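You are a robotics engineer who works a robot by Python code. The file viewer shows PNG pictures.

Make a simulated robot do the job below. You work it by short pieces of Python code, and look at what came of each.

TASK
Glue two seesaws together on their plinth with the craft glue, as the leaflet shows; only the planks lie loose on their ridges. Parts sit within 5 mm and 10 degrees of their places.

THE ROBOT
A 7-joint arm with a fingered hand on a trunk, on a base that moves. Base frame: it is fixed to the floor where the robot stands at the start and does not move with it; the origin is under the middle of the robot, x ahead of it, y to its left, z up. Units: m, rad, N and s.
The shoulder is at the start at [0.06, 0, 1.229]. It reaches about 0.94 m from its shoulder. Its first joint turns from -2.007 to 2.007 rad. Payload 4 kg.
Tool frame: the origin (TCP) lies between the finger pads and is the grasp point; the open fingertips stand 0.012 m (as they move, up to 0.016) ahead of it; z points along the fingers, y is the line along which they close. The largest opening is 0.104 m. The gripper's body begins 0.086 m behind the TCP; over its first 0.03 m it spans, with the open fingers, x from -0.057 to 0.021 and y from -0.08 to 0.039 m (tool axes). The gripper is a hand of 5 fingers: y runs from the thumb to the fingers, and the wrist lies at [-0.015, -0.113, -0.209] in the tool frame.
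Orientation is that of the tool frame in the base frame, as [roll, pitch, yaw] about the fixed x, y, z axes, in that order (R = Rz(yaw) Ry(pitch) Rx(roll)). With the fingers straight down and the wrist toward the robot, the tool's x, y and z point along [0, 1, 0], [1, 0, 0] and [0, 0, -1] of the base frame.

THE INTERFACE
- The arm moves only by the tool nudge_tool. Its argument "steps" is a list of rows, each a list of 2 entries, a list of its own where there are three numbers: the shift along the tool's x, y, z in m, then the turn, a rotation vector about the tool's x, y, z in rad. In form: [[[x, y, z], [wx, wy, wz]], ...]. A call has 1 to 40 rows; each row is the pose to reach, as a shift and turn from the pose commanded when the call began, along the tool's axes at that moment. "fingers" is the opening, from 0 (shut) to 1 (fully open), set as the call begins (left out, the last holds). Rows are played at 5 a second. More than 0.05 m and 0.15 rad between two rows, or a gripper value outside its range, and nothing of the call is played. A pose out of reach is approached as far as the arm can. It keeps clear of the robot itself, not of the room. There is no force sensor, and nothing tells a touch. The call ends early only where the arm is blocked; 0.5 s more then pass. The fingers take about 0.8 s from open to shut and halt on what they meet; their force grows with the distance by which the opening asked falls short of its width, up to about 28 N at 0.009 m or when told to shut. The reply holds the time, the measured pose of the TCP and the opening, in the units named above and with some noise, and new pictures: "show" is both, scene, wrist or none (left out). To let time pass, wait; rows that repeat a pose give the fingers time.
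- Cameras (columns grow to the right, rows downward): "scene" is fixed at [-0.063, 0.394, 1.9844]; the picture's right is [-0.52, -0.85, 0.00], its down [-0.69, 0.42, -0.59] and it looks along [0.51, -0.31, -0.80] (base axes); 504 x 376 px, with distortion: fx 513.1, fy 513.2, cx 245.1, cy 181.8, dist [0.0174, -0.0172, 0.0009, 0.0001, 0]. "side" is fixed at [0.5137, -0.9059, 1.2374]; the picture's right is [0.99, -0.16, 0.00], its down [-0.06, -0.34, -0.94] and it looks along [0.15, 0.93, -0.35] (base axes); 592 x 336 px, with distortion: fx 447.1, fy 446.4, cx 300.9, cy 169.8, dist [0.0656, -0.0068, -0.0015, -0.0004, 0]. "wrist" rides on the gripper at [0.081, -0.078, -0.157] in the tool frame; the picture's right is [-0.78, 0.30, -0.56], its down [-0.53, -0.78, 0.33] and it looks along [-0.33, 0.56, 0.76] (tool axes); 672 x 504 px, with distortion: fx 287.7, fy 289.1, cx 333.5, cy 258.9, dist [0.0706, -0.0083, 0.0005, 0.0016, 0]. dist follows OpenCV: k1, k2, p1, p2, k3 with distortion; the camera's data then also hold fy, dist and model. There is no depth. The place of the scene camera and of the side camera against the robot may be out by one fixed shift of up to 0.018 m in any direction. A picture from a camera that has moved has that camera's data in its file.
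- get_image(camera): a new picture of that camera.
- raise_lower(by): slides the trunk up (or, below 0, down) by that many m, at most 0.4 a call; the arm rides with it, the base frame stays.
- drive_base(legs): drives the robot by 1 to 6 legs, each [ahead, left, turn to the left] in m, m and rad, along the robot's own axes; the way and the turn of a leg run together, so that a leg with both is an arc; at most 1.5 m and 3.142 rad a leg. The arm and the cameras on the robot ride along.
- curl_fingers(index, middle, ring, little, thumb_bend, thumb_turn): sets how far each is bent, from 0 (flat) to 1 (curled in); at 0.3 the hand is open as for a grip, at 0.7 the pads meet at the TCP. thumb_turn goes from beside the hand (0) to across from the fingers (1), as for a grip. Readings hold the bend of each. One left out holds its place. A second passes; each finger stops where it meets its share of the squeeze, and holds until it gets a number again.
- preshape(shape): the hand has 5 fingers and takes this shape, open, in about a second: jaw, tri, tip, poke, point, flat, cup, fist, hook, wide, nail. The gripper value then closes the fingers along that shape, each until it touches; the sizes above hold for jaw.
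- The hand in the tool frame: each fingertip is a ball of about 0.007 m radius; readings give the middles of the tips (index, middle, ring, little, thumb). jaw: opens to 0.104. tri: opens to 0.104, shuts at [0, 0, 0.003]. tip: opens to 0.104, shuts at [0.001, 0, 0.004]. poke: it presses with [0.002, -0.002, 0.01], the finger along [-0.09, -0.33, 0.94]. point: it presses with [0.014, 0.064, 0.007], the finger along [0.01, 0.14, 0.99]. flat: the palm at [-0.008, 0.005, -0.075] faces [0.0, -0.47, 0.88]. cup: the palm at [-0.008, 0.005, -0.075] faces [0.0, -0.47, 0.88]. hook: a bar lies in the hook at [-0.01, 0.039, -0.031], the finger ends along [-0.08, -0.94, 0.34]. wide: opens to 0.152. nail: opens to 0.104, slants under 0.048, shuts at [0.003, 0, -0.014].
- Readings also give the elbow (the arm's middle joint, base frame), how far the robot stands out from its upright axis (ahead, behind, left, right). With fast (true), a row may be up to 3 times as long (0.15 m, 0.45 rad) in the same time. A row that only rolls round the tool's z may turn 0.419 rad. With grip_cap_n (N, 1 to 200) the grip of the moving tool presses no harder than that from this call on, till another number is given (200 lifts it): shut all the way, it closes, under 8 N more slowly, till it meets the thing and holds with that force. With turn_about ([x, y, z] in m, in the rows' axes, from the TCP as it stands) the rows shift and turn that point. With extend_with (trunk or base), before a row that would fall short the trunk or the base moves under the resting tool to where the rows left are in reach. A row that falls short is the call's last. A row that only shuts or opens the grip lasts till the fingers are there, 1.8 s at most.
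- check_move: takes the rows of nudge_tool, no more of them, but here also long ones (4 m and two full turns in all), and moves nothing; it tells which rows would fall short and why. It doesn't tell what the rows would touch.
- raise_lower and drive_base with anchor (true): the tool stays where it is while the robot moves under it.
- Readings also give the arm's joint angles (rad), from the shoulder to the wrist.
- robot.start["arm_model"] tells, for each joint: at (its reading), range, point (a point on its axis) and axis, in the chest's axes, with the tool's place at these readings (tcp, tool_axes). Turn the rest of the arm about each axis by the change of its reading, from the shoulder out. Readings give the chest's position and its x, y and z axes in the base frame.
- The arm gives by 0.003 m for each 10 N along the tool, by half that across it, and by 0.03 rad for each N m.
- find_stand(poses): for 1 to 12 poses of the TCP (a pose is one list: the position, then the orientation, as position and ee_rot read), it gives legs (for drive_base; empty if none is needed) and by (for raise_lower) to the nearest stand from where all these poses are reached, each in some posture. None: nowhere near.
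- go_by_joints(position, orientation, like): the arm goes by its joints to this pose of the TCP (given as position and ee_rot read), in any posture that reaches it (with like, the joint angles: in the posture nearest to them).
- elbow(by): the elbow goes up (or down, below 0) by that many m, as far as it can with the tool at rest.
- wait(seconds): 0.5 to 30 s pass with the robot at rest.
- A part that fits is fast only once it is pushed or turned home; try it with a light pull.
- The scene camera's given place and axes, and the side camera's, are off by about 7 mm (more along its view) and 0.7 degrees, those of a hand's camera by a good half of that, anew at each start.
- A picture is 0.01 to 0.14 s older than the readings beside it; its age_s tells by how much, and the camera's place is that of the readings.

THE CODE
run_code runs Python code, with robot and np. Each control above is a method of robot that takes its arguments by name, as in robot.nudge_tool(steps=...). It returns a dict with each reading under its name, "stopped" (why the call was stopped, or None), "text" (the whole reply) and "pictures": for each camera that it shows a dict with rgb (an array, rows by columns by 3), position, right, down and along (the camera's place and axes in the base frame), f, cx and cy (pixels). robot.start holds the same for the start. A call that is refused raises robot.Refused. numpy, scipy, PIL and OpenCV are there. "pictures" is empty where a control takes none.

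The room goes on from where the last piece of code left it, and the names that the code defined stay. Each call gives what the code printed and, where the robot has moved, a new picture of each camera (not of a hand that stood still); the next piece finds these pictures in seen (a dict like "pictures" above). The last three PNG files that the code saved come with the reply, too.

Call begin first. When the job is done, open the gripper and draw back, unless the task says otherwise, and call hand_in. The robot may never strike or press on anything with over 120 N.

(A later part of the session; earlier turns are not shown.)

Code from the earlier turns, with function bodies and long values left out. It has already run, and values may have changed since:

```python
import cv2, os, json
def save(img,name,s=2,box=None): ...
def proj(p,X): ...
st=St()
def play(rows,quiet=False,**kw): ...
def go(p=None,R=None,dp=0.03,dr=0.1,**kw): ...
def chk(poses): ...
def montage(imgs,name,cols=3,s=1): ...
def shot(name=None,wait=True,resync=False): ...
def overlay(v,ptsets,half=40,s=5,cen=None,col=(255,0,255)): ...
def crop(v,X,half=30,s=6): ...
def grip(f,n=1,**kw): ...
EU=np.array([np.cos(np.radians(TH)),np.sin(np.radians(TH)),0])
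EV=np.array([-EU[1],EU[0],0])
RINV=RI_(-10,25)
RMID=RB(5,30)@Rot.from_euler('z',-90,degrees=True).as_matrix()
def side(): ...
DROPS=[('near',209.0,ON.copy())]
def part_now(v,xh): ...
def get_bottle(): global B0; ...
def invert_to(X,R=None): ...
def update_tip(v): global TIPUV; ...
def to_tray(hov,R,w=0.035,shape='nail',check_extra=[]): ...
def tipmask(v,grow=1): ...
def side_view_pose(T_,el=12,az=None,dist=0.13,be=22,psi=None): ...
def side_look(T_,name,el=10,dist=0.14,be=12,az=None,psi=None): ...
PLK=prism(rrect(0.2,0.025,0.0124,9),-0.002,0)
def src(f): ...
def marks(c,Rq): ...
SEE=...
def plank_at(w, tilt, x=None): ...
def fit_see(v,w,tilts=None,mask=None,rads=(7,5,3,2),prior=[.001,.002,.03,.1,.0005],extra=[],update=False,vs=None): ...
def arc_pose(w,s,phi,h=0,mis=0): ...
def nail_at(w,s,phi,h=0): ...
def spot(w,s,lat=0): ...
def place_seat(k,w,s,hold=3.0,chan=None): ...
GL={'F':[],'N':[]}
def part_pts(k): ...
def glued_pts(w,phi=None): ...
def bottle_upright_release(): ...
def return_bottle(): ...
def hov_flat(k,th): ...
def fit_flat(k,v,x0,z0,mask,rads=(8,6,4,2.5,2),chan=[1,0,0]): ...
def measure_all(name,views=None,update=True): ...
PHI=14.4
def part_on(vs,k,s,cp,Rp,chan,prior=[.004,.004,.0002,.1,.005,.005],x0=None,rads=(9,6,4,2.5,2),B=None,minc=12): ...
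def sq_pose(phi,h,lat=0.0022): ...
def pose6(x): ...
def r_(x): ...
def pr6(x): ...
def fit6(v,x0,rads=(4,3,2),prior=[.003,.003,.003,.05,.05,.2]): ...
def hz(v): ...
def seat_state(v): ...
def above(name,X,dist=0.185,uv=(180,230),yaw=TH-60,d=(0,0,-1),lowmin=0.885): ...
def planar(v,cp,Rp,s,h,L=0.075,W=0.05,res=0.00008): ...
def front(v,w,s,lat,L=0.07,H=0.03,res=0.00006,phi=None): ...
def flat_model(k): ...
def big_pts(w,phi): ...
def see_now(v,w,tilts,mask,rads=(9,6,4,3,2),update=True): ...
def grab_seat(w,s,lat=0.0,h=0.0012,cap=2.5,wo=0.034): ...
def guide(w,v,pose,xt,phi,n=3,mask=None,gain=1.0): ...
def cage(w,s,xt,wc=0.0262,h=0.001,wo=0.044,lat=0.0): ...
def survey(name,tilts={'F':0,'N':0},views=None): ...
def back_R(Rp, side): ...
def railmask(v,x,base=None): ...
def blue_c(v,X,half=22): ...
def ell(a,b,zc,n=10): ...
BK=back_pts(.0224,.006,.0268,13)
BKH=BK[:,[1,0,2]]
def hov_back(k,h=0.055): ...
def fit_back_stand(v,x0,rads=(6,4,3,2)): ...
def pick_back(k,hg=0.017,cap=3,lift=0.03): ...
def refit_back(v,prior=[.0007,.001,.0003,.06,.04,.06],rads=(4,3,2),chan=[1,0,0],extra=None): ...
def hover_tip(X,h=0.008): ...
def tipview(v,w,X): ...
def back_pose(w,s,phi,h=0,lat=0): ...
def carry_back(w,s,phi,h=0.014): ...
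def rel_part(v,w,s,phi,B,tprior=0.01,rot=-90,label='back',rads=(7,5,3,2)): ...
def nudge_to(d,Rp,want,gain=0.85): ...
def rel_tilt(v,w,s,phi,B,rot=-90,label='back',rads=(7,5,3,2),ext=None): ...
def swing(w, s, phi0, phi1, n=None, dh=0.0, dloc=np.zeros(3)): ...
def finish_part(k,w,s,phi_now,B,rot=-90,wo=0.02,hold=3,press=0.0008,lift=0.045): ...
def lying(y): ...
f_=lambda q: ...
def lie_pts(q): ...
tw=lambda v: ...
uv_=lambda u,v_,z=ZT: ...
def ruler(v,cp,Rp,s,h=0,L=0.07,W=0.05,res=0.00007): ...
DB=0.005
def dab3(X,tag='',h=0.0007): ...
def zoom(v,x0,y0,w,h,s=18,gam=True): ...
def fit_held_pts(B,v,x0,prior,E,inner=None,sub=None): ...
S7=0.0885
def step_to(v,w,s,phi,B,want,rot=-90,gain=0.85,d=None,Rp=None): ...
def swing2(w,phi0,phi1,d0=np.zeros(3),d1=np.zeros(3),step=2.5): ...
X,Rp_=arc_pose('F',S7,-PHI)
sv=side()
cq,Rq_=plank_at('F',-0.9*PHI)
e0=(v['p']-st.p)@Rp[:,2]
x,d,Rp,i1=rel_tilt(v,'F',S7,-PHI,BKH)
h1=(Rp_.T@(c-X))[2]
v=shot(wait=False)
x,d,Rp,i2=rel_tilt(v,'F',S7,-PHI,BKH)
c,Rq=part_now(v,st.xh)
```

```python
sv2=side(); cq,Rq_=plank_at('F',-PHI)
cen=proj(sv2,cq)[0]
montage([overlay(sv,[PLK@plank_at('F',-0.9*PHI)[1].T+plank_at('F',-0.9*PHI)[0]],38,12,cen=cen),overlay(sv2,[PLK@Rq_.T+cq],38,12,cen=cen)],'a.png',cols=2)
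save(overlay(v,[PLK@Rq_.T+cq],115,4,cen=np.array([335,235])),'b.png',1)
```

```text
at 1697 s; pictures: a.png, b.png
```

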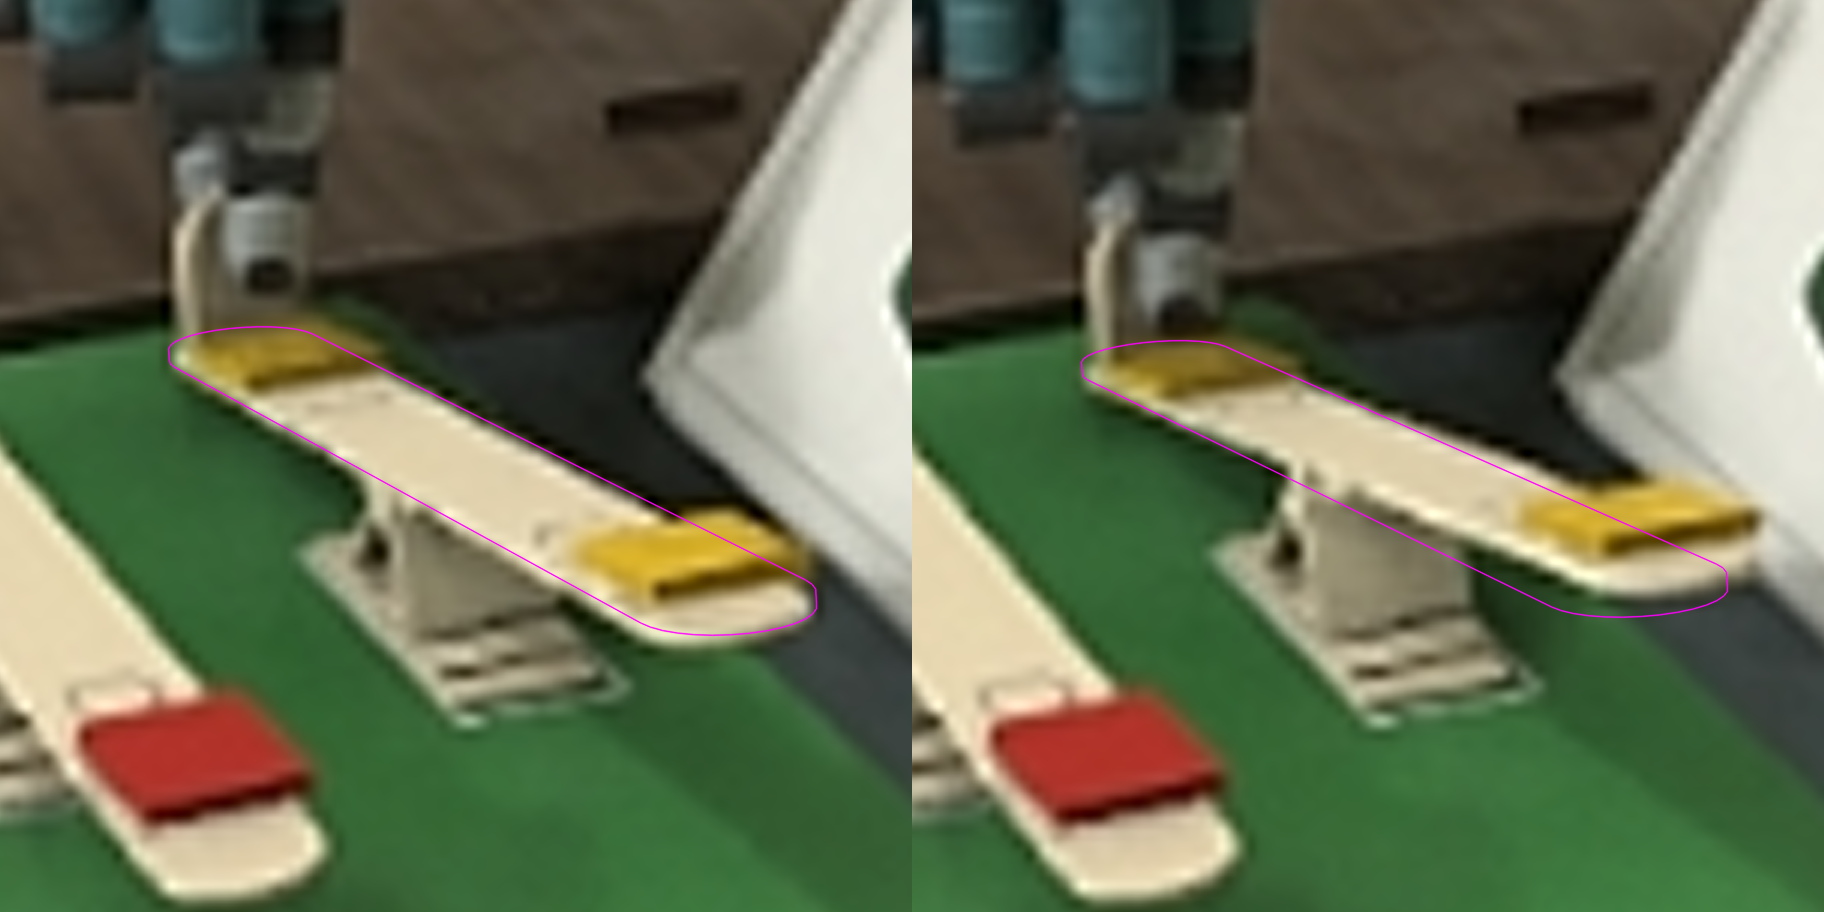

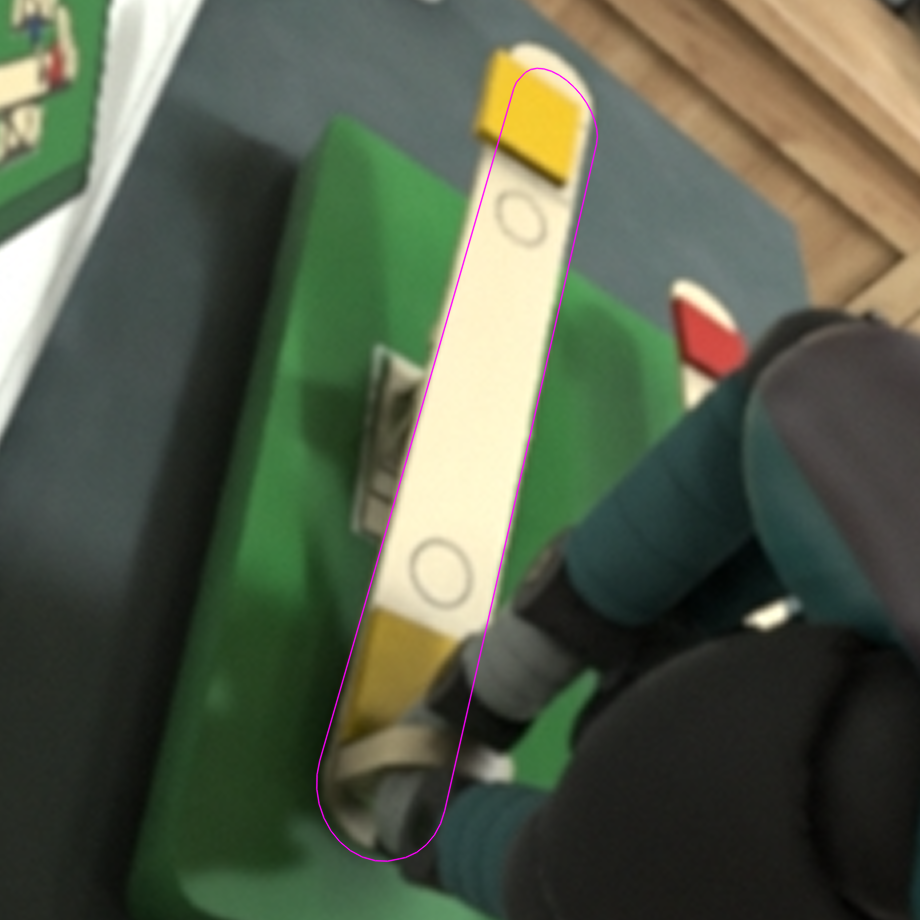

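```python
ims=[]
for i in range(3):
    st.last=robot.wait(seconds=10); v=shot(wait=False); sv2=side(); print(v['clock'],(v['p']-st.p)*1000,v['tips'][[0,4]].ravel()*1000)
    ims.append(overlay(sv2,[PLK@Rq_.T+cq],38,8,cen=cen)); ims.append(zoom(v,290,280,60,60,10))
montage(ims[::2]+ims[1::2],'a.png',cols=3)
```

```text
1706.8 [-1.1987  0.9175  0.7256] [ 2.7  3.1  4.   0.5 -9.   3.4]
1716.9 [-1.2001  1.0106  0.6322] [ 2.7  3.1  4.   0.5 -9.   3.4]
1726.9 [-1.2307  1.0274  0.6335] [ 2.7  3.1  4.  -0.1 -7.9  3. ]
at 1728 s; pictures: scene, wrist, side, a.png
```

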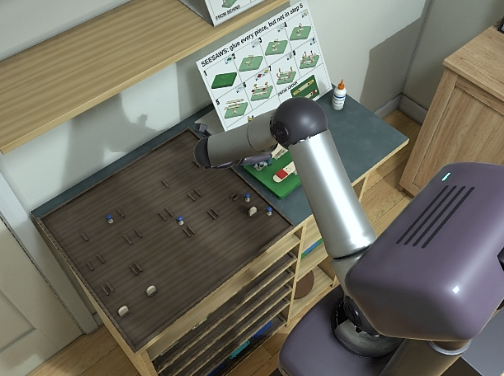

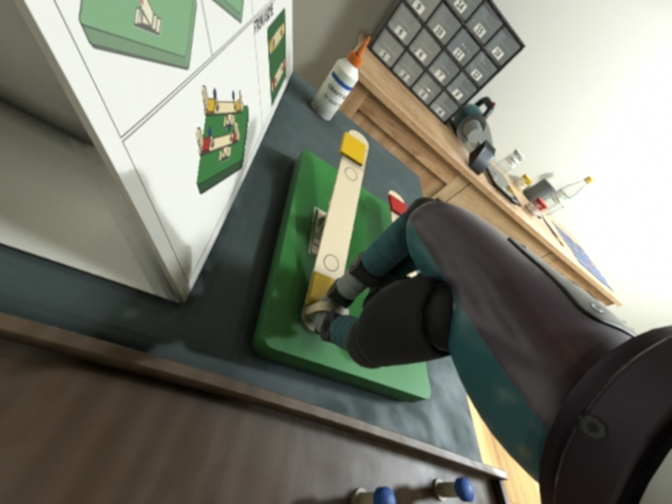

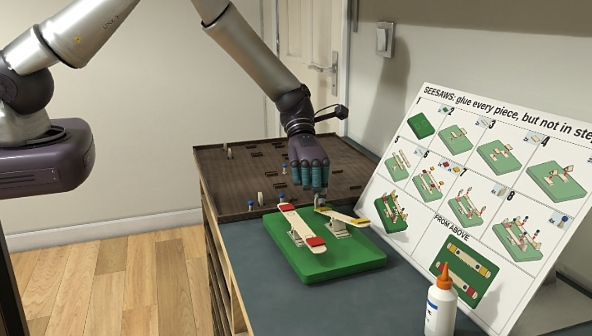

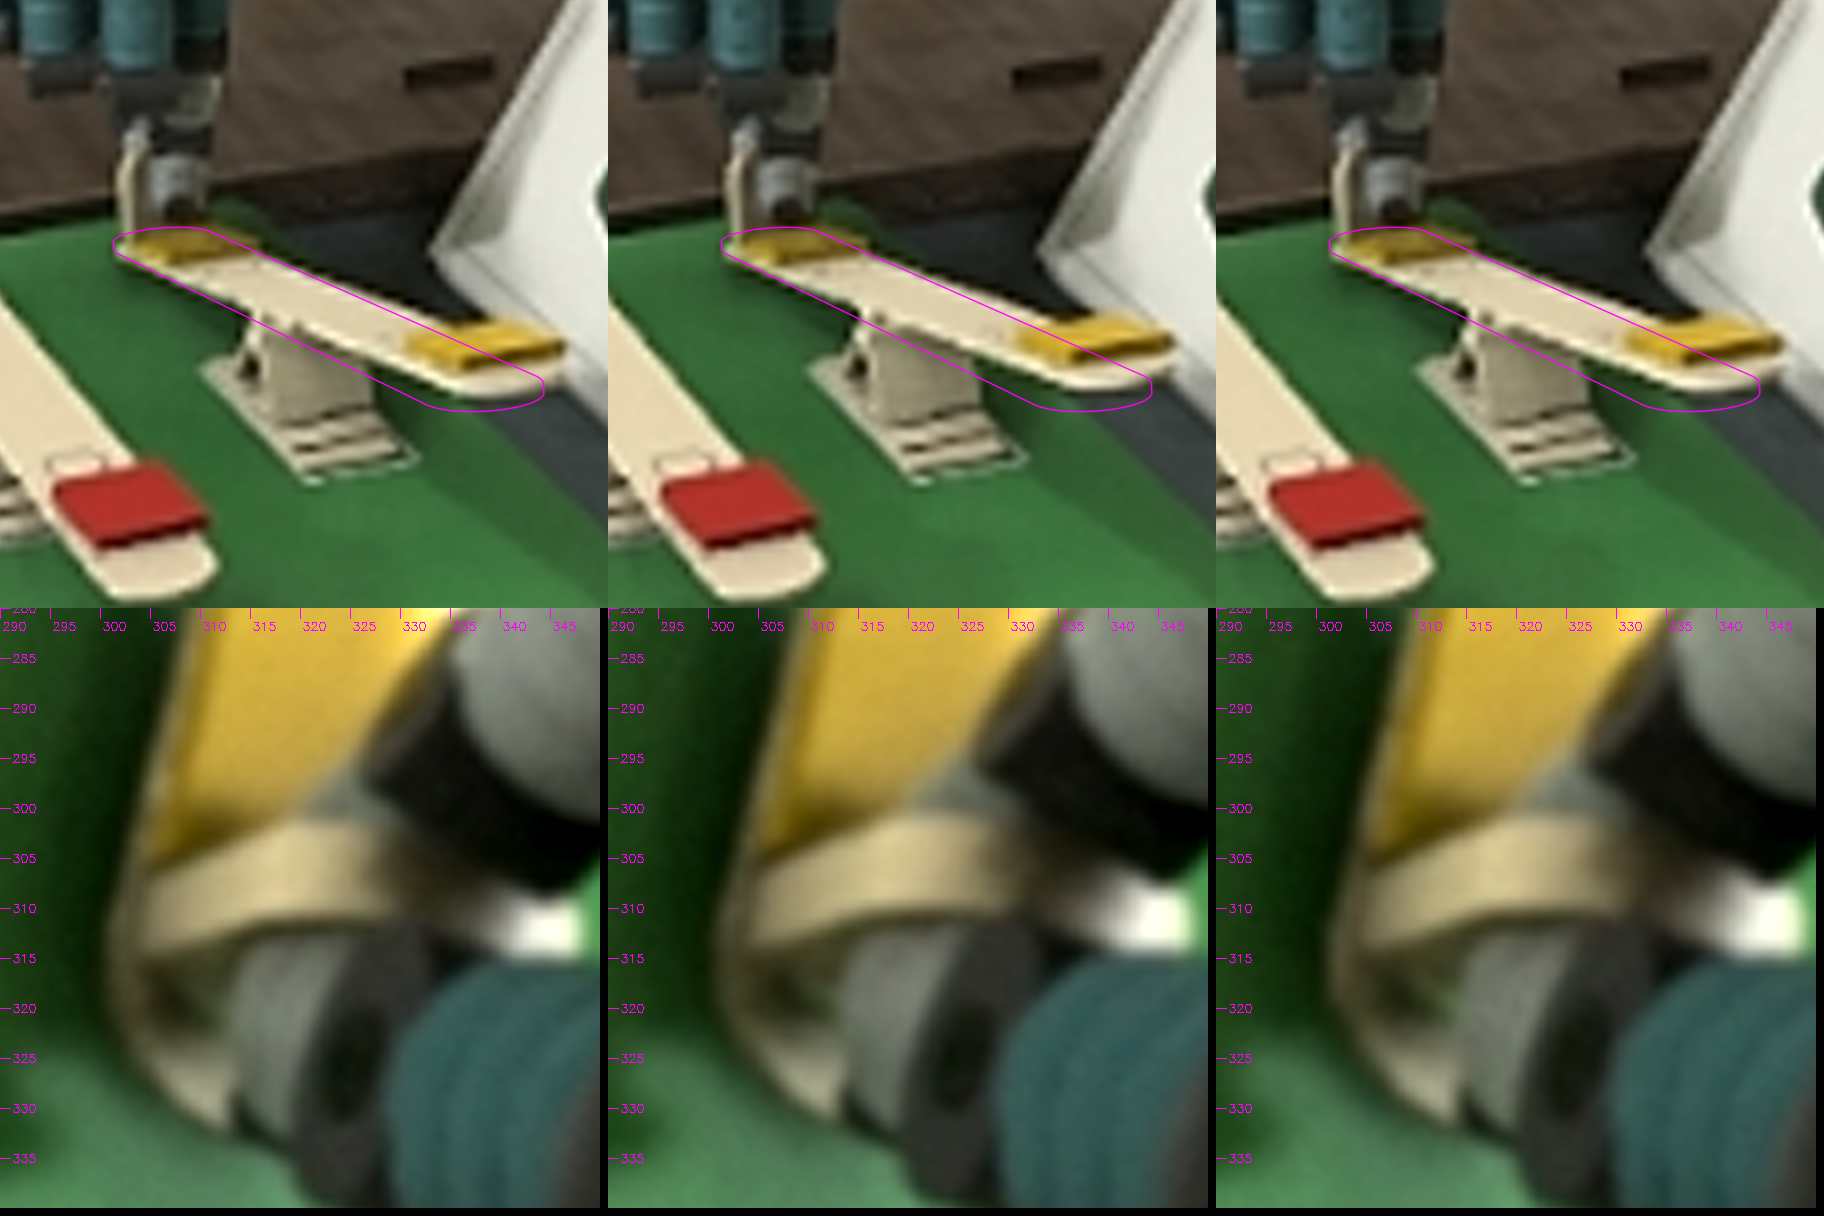

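```python
grip(0.014/0.104); st.last=robot.wait(seconds=1); v=shot(wait=False); sv2=side(); print(v['clock'],v['tips'][[0,4]].ravel()*1000)
montage([overlay(sv2,[PLK@Rq_.T+cq],38,8,cen=cen),zoom(v,290,280,60,60,10)],'a.png',cols=2)
```

```text
1730.0 [  1.2  14.    3.1  -0.4 -14.9   2.8]
at 1730 s; pictures: scene, wrist, side, a.png
```

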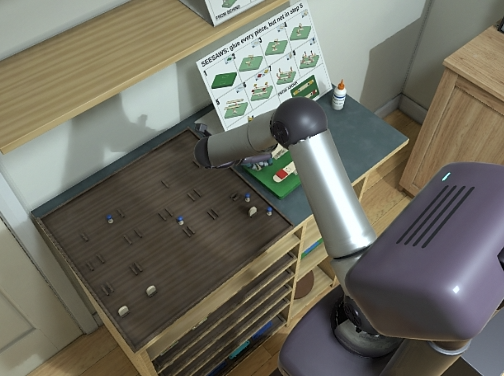

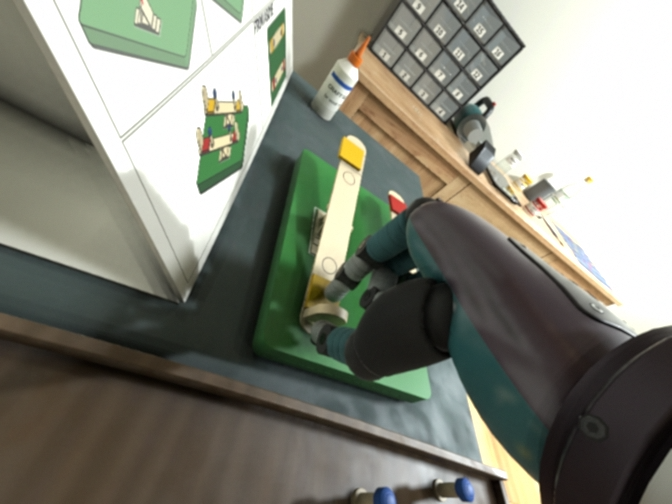

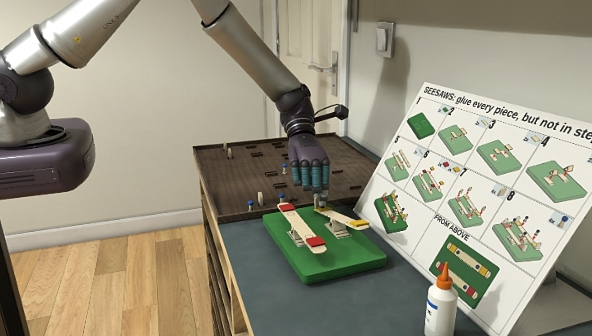

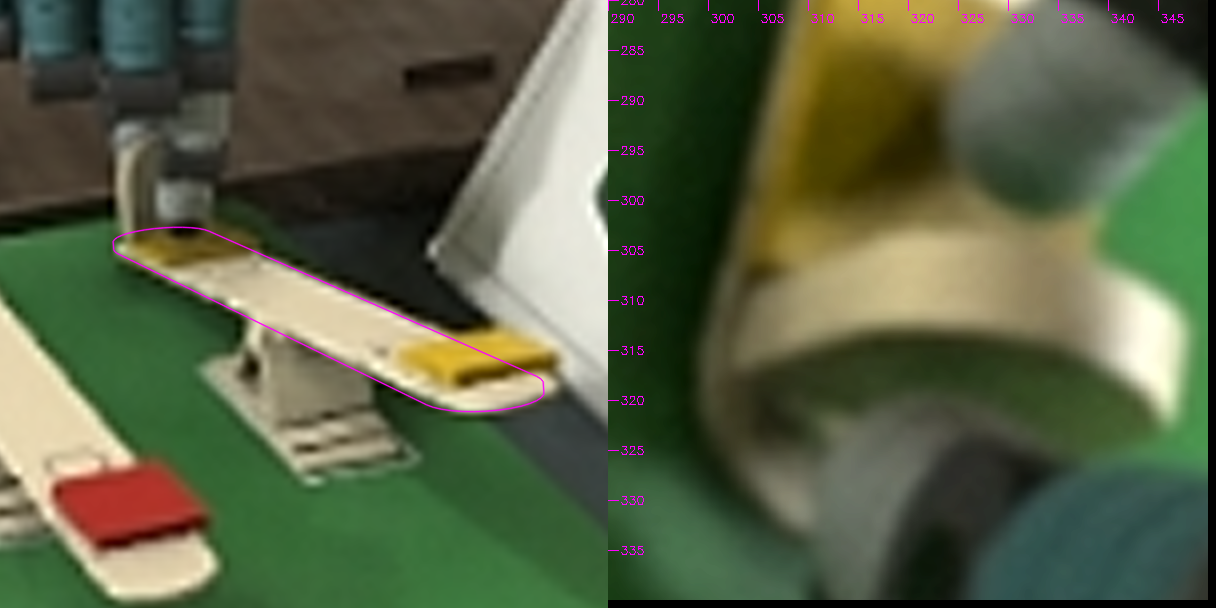

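```python
va=v; grip(0.022/0.104); st.last=robot.wait(seconds=0.5); v=shot(wait=False)
montage([zoom(va,290,280,60,60,10),zoom(v,290,280,60,60,10)],'a.png',cols=2)
```

```text
at 1731 s; pictures: scene, wrist, side, a.png
```

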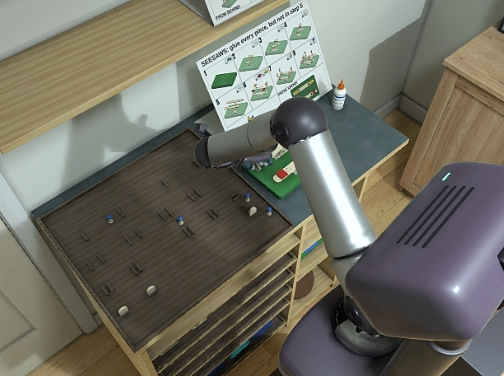

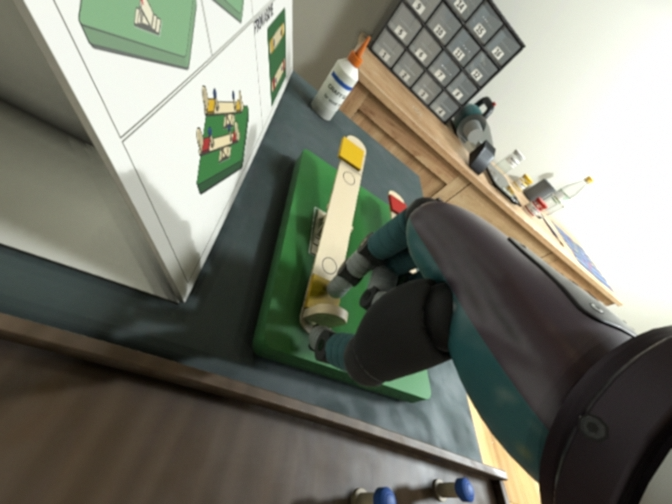

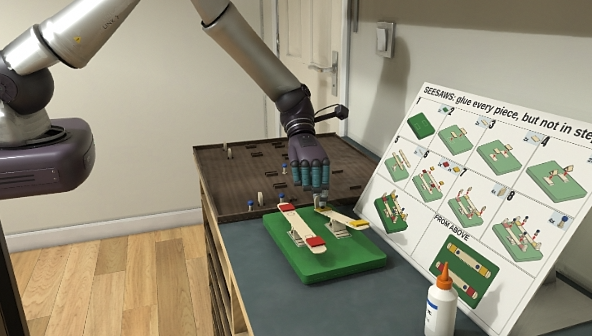

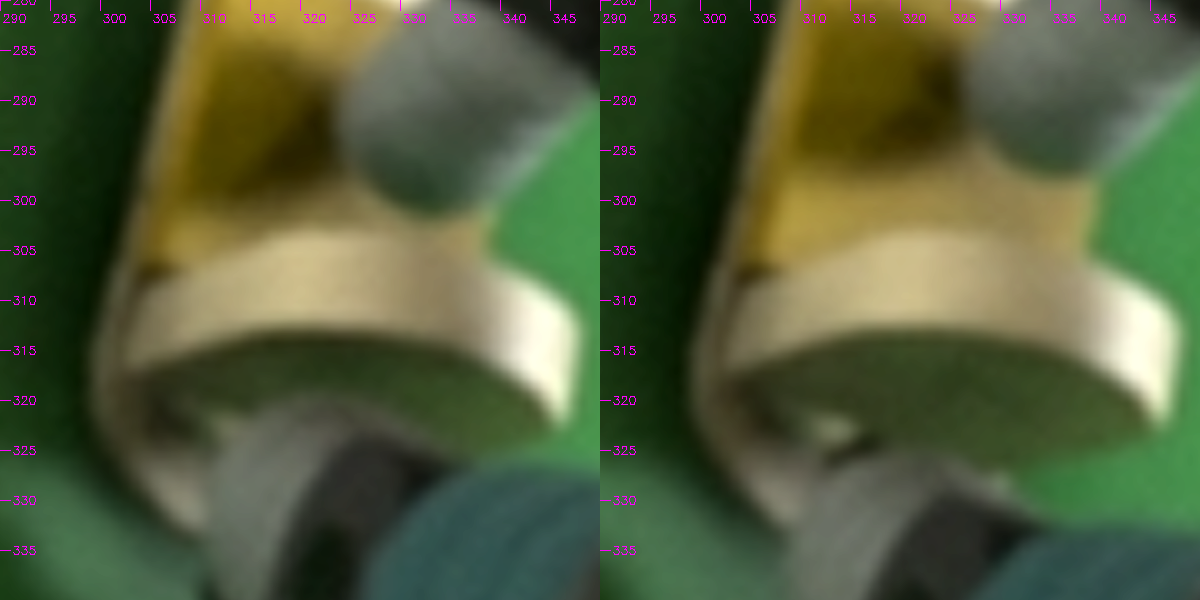

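```python
go(st.p+0.022*Rp_[:,2],dp=0.006,quiet=True); go(st.p+[0,0,0.03],dp=0.015,quiet=True); v1=shot(resync=True)
GL['F'].append(('kD',0.0885)); SEE['F']['x'][3]=np.radians(-PHI)
x,(cp,Rp)=fit_see(v1,'F',tilts=(-PHI,),mask=tipmask(v1),extra=big_pts('F',-PHI),prior=[.002,.002,.03,.004,.0003],update=True)
i1=overlay(v1,[PLK@Rp.T+cp,(BK+[0.0885,0,0])@Rp.T+cp]+marks(cp,Rp),40,8,cen=proj(v1,spot('F',0.085))[0])
nrm=Rp[:,2]
v2=above('b1',spot('F',0.0885),dist=0.235,d=-nrm); v2['mask']=tipmask(v2)
x,(cp,Rp)=fit_see(v2,'F',tilts=(-PHI,),mask=tipmask(v2),extra=big_pts('F',-PHI),prior=[.002,.002,.03,.004,.0003],update=False)
print('cam in plank',Rp.T@(v2['position']-cp))
montage([i1,ruler(v2,cp,Rp,0.08,h=0,L=0.05,W=0.04,res=0.00007)],'a.png',cols=2)
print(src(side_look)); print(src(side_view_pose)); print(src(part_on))
```

```text
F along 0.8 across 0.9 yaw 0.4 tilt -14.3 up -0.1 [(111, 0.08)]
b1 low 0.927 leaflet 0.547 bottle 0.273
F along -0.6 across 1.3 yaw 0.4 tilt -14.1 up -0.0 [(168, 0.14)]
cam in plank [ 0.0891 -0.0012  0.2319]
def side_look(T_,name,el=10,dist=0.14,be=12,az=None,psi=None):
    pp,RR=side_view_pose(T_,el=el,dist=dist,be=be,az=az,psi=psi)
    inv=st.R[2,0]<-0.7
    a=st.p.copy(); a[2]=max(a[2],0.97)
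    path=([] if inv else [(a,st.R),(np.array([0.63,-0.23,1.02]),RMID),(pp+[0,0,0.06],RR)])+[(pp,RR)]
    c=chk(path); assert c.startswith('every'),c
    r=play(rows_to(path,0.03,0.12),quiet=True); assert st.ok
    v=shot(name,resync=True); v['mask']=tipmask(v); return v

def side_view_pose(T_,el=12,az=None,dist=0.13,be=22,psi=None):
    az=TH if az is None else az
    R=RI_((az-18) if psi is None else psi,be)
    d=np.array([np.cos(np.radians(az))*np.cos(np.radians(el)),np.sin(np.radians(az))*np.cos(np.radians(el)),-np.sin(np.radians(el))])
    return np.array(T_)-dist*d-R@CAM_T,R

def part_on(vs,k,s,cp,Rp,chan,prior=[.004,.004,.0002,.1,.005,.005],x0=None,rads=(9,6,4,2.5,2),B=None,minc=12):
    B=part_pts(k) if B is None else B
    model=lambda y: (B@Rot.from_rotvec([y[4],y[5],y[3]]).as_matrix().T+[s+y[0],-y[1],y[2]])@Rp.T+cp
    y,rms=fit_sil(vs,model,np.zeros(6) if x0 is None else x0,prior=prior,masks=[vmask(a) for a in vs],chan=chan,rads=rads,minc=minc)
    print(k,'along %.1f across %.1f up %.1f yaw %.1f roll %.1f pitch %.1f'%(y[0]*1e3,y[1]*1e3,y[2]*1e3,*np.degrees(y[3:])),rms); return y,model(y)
at 1737 s; pictures: scene, wrist, side, a.png
```

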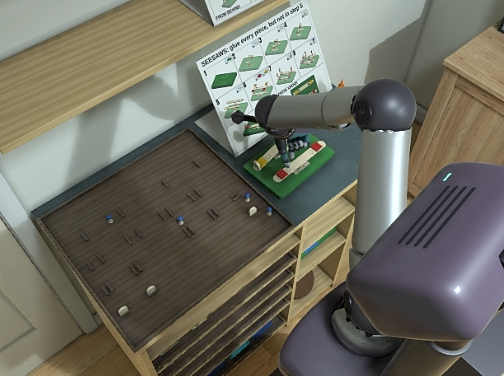

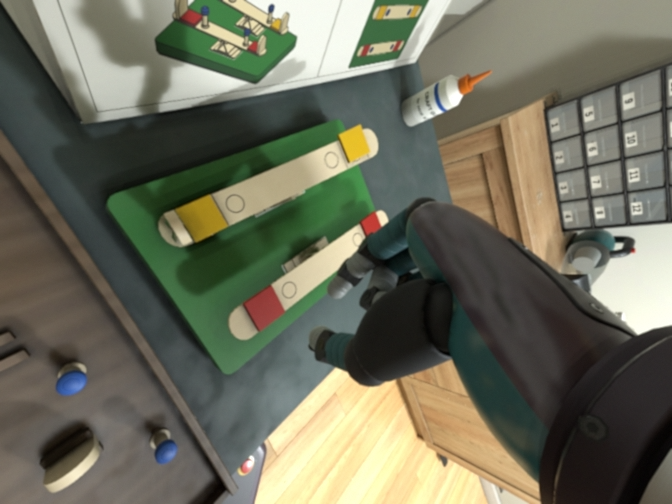

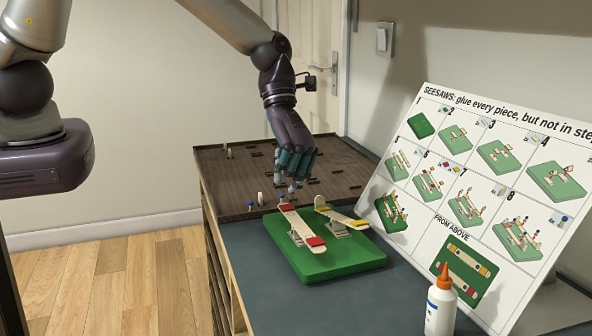

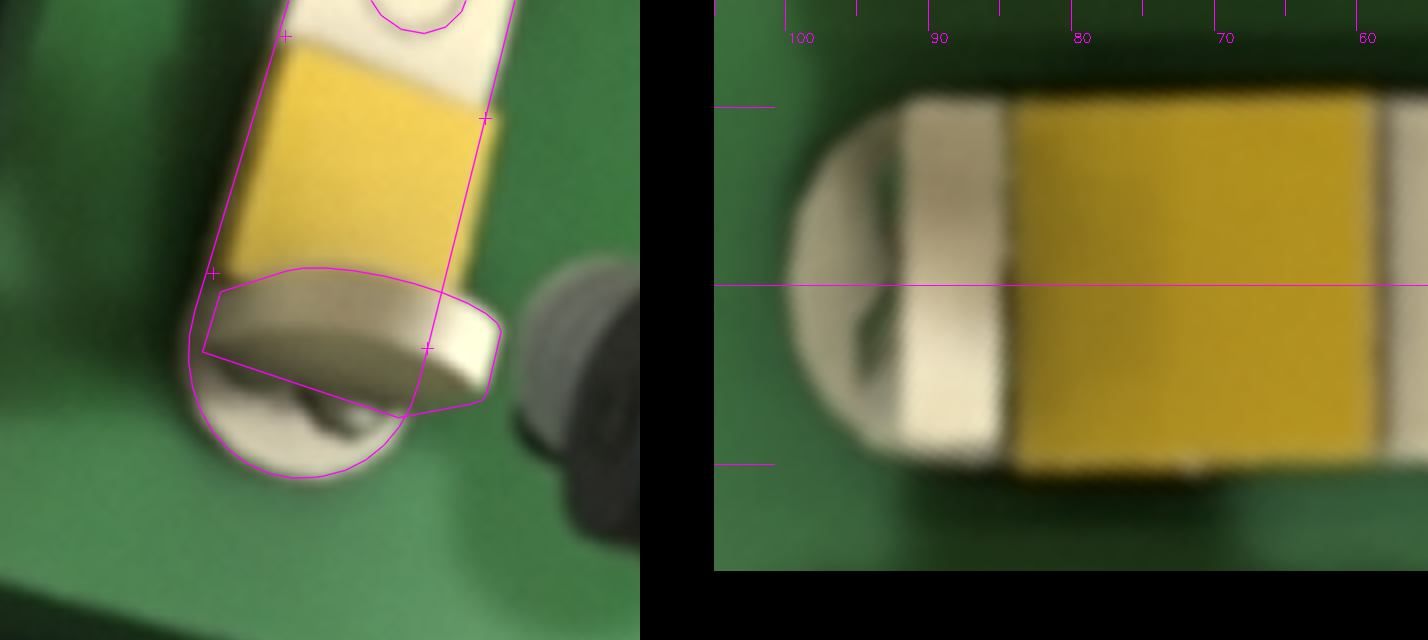

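```python
SEE['F']['x'][:3]=[0.0002,0.0011,np.radians(0.4)]; SEE['F']['x'][3:]=[np.radians(-PHI),0]
X=spot('F',-0.0897,DB)
print(chk([(np.array([0.645,-0.26,1.02]),RMID),(X+[0,0,0.07]-RINV@st.tip,RINV),(X-RINV@st.tip,RINV)]))
i0=get_bottle()
v=invert_to(X); update_tip(v); v=hover_tip(X,0.007)
montage([i0,tipview(v,'F',X),crop(side(),X,25,12)],'a.png',cols=3,s=0.85)
```

```text
every row is in reach
fingertips at the last pose, as now bent (base frame): [[0.777, -0.269, 0.935], [0.731, -0.283, 0.965], [0.73, -0.286, 0.983], [0.728, -0.287, 0.996], [0.769, -0.305, 0.936]]
every row is in reach
t 1742.2 pos [ 0.6607 -0.5214  0.9784] err mm [ 0.7  0.4 -1.3] rot 0.0049 w 0.0198
bottle [ 0.7795 -0.464   0.8206] [ 0.001   0.002  -0.0019] 0.3341165712088241
w 0.0295 prior tip [ 0.0571 -0.002  -0.0111] fit (array([ 0.0555, -0.0015, -0.0162]), array([ 0.9649, -0.0044, -0.2626]), 0.1555235387653653)
t 1759.5 pos [ 0.7698 -0.2855  1.0078] err mm [ 1.4 -1.   2.6] rot 0.0046 w 0.0284
[0.19, 1.487, -1.511, 1.354, 2.676, 1.854, -3.016] [0.4987, -0.0224, 1.127]
tip-X [0.7 0.4 7.9]
at 1763 s; pictures: scene, wrist, side, a.png
```

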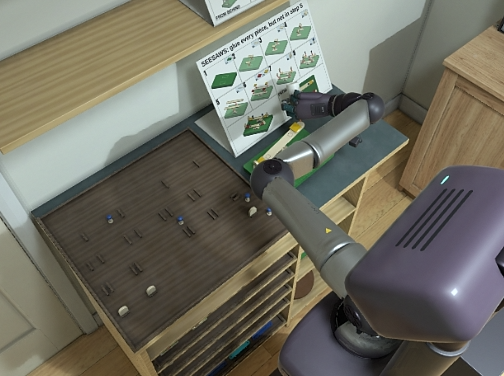

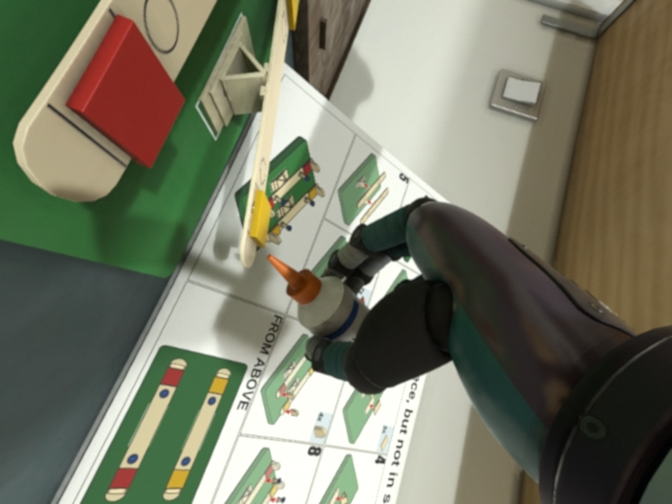

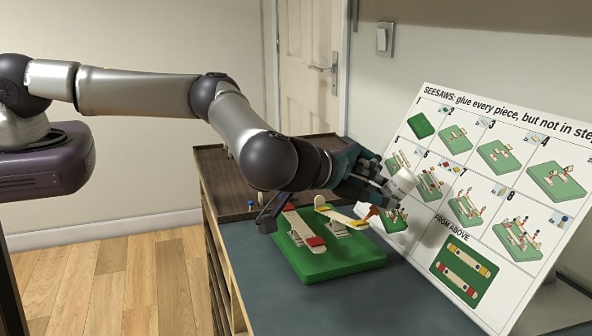

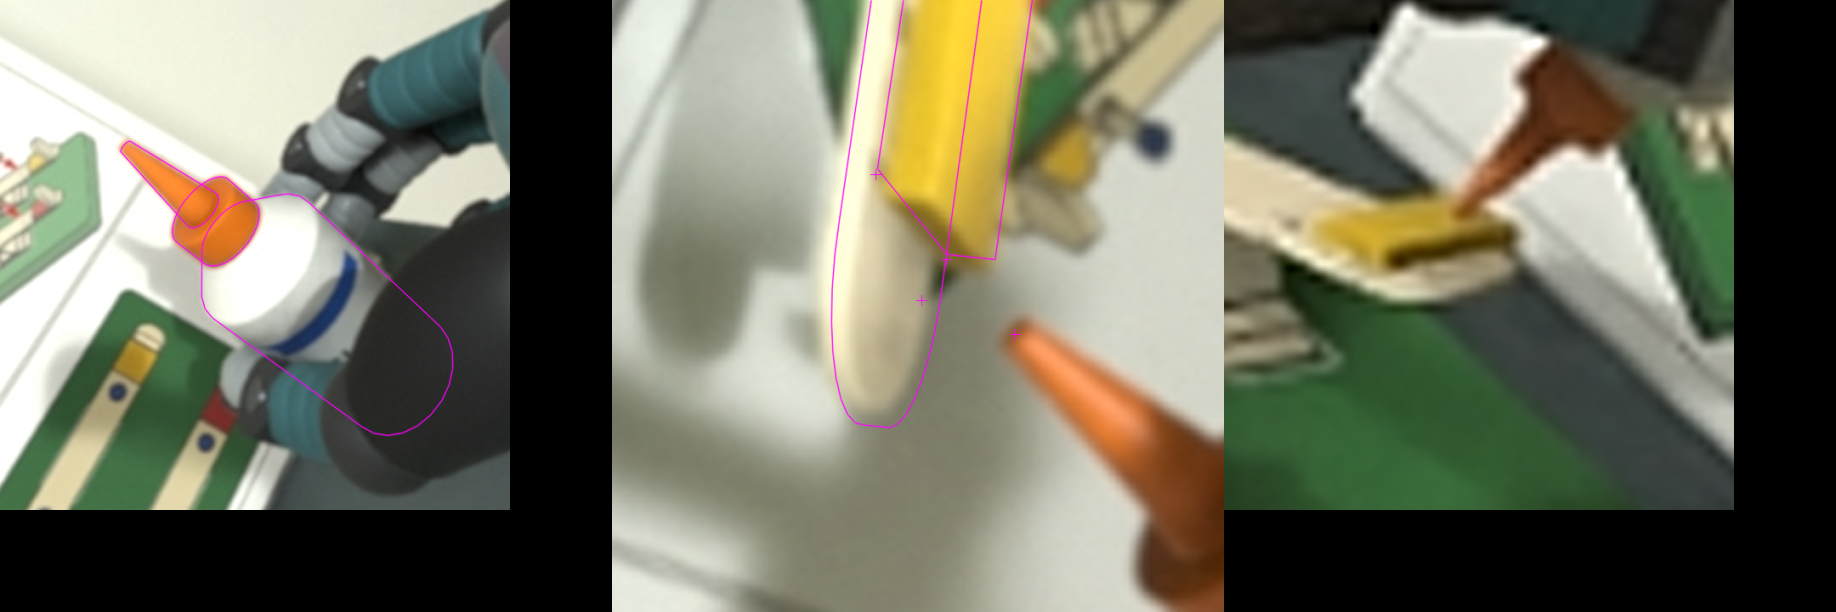

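```python
X=spot('F',-0.0892,DB-0.0015)-[0,0,0.001]
ims,v=dab3(X,'kFR')
montage(ims,'a.png',cols=2)
```

```text
dab kFR 1764.7 off mm [-0.9  0.   2.5]
at 1767 s; pictures: scene, wrist, side, a.png
```

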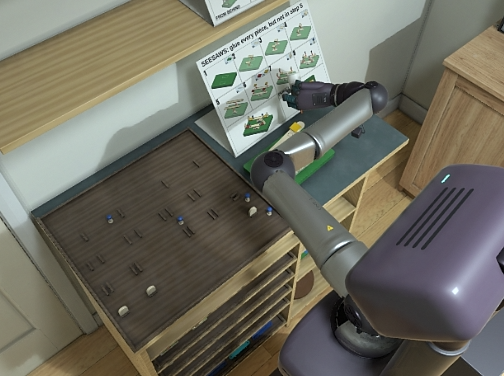

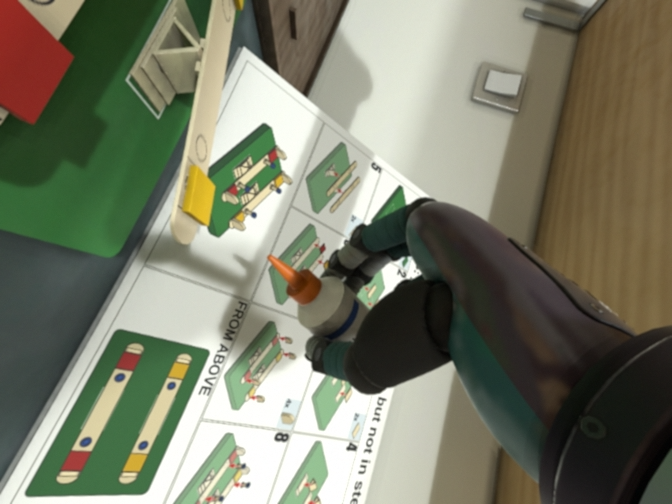

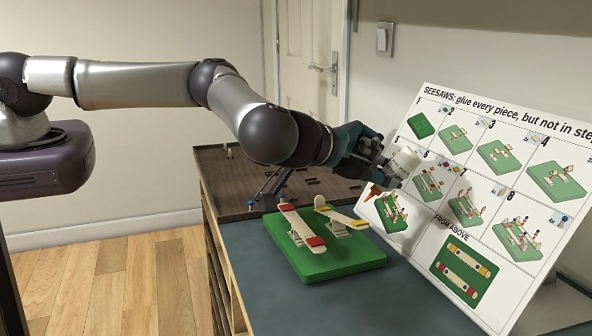

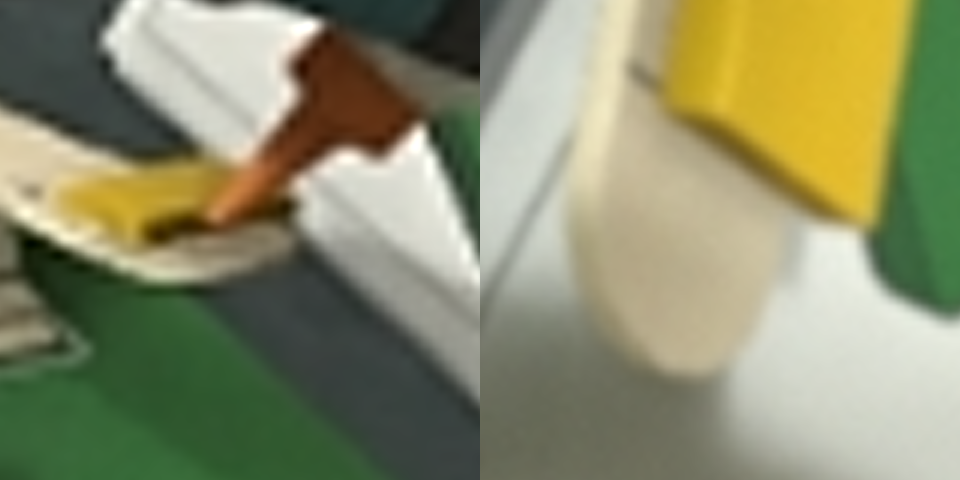

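```python
def dab4(X,tag='',h=-0.0003,up=0.03):
    R=st.R
    go(X+[0,0,0.005]-R@st.tip,R,dp=0.012,quiet=True); v=shot(); err=v['p']-st.p
    go(X+[0,0,h]-R@st.tip-err*0.8,R,dp=0.003,quiet=True); v=shot(); tw=v['p']+v['R']@st.tip
    if tw[2]-X[2]>h+0.0008:
        go(st.p-[0,0,tw[2]-X[2]-h],quiet=True); v=shot(); tw=v['p']+v['R']@st.tip
    print('dab',tag,v['clock'],'off mm',np.round([(tw-X)@EV*1000,(tw-X)@EU*1000,(tw-X)[2]*1000],1)); DROPS.append((tag,v['clock'],tw))
    im0=crop(v,X,25,10); im1=crop(side(),X,20,12)
    go(st.p+[0,0,0.008],dp=0.003,quiet=True); go(st.p+[0,0,up],dp=0.015,quiet=True); v=shot(wait=False)
    return [im0,im1,crop(v,X,25,10)],v
X=spot('F',-0.0890,DB-0.001)-[0,0,0.001]
ims,v=dab4(X,'kFR')
montage(ims,'a.png',cols=3)
```

```text
dab kFR 1771.5 off mm [ 0.5 -1.2 -0.3]
at 1774 s; pictures: scene, wrist, side, a.png
```

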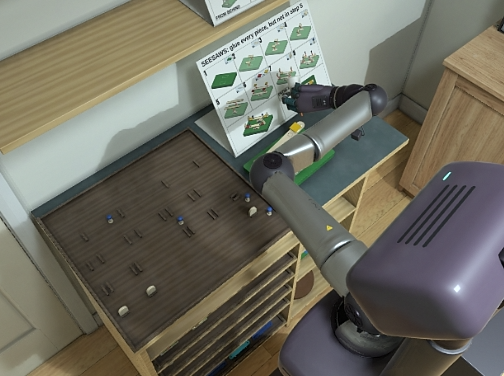

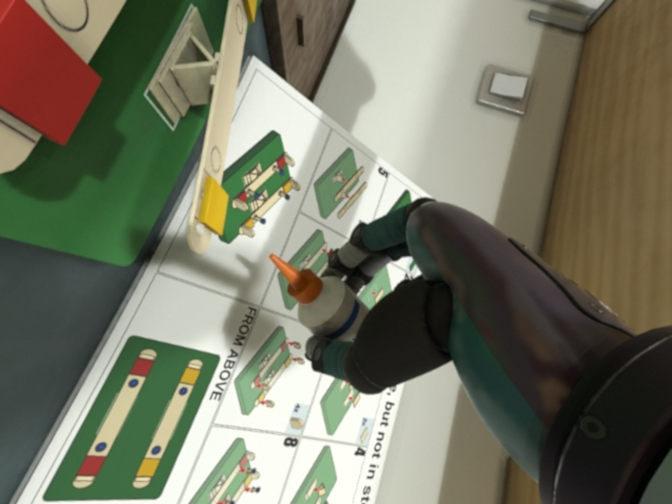

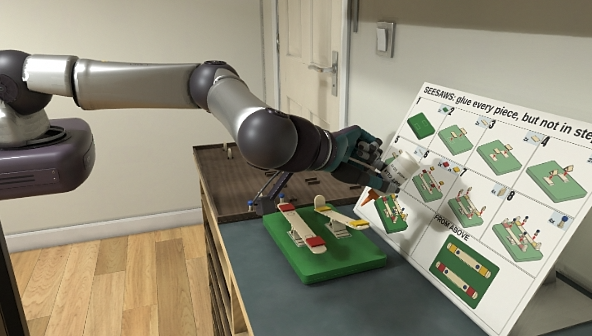

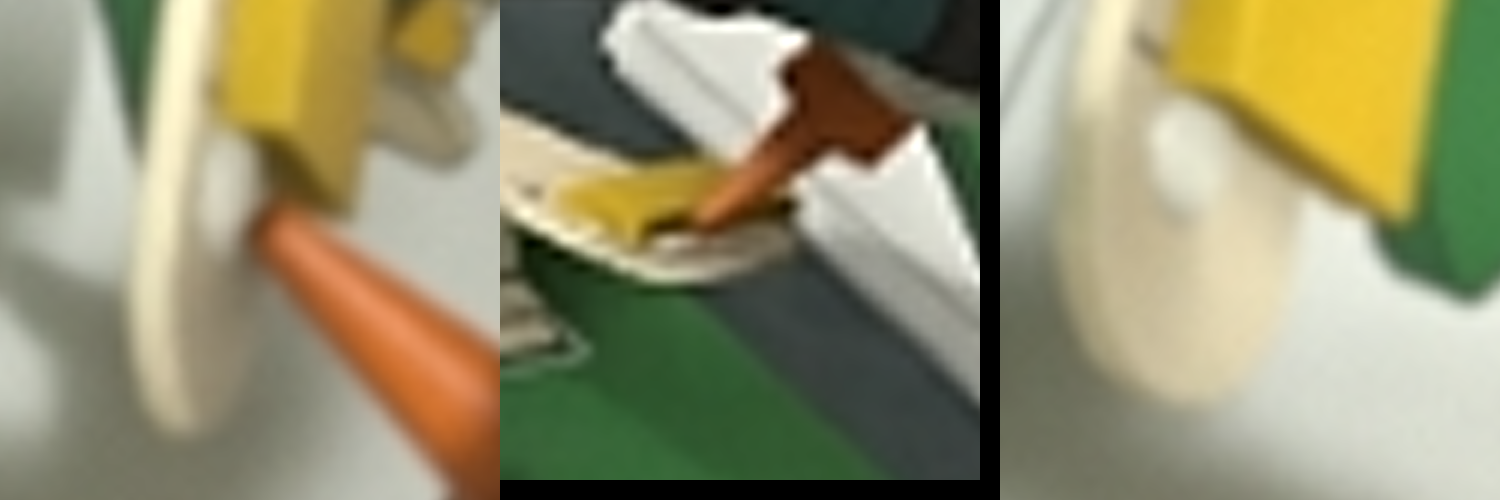

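```python
i0=return_bottle(); print(st.last['joint angles'],st.last['elbow'])
hv,Rh=hov_back('kC'); to_tray(hv,Rh,w=0.024,shape='tip'); assert st.ok; print(st.last['joint angles'],st.last['elbow'])
ims=pick_back('kC',hg=0.017,cap=3,lift=0.03)
v=shot(wait=False)
montage([cv2.resize(i0,(400,400))]+ims,'a.png',cols=3)
save(zoom(v,295,290,60,45,20),'b.png',1)
```

```text
base [ 0.7801 -0.4628  0.8347] axis [-0.1006 -0.0571  0.9933] e 0.17674477019448886
now [ 0.7763 -0.4675  0.831 ] [-0.0201 -0.0099  0.9997]
0.008812620081327915 0.012538214643427336
bottle at [ 0.773  -0.4679  0.8224] [-0.0013 -0.0005  1.    ] 0.2836633873629282 t 1785.6
[0.988, 1.148, -0.394, 1.241, 2.248, 1.114, -0.86] [0.3678, -0.2469, 1.2411]
[-0.192, 0.552, -0.552, 2.187, 2.03, 0.431, -2.121] [0.3213, 0.0503, 1.3948]
kC seen [-0.8 -0.1] 8.3 [(26, 0.06)]
open: base in tool [ 1.4 -1.3 19.9] [(32, 0.08)]
closed w 0.0026 tips [  1.3   5.1   4.6   0.1 -10.2   3. ] base z 19.6
held t 1798.2 [ 0.9 -2.6 19.6] [ 3.3  0.8 -1.2] [(25, 0.17)] tips [  1.3   5.1   4.6   0.1 -10.2   3. ]
at 1798 s; pictures: scene, wrist, side, a.png, b.png
```

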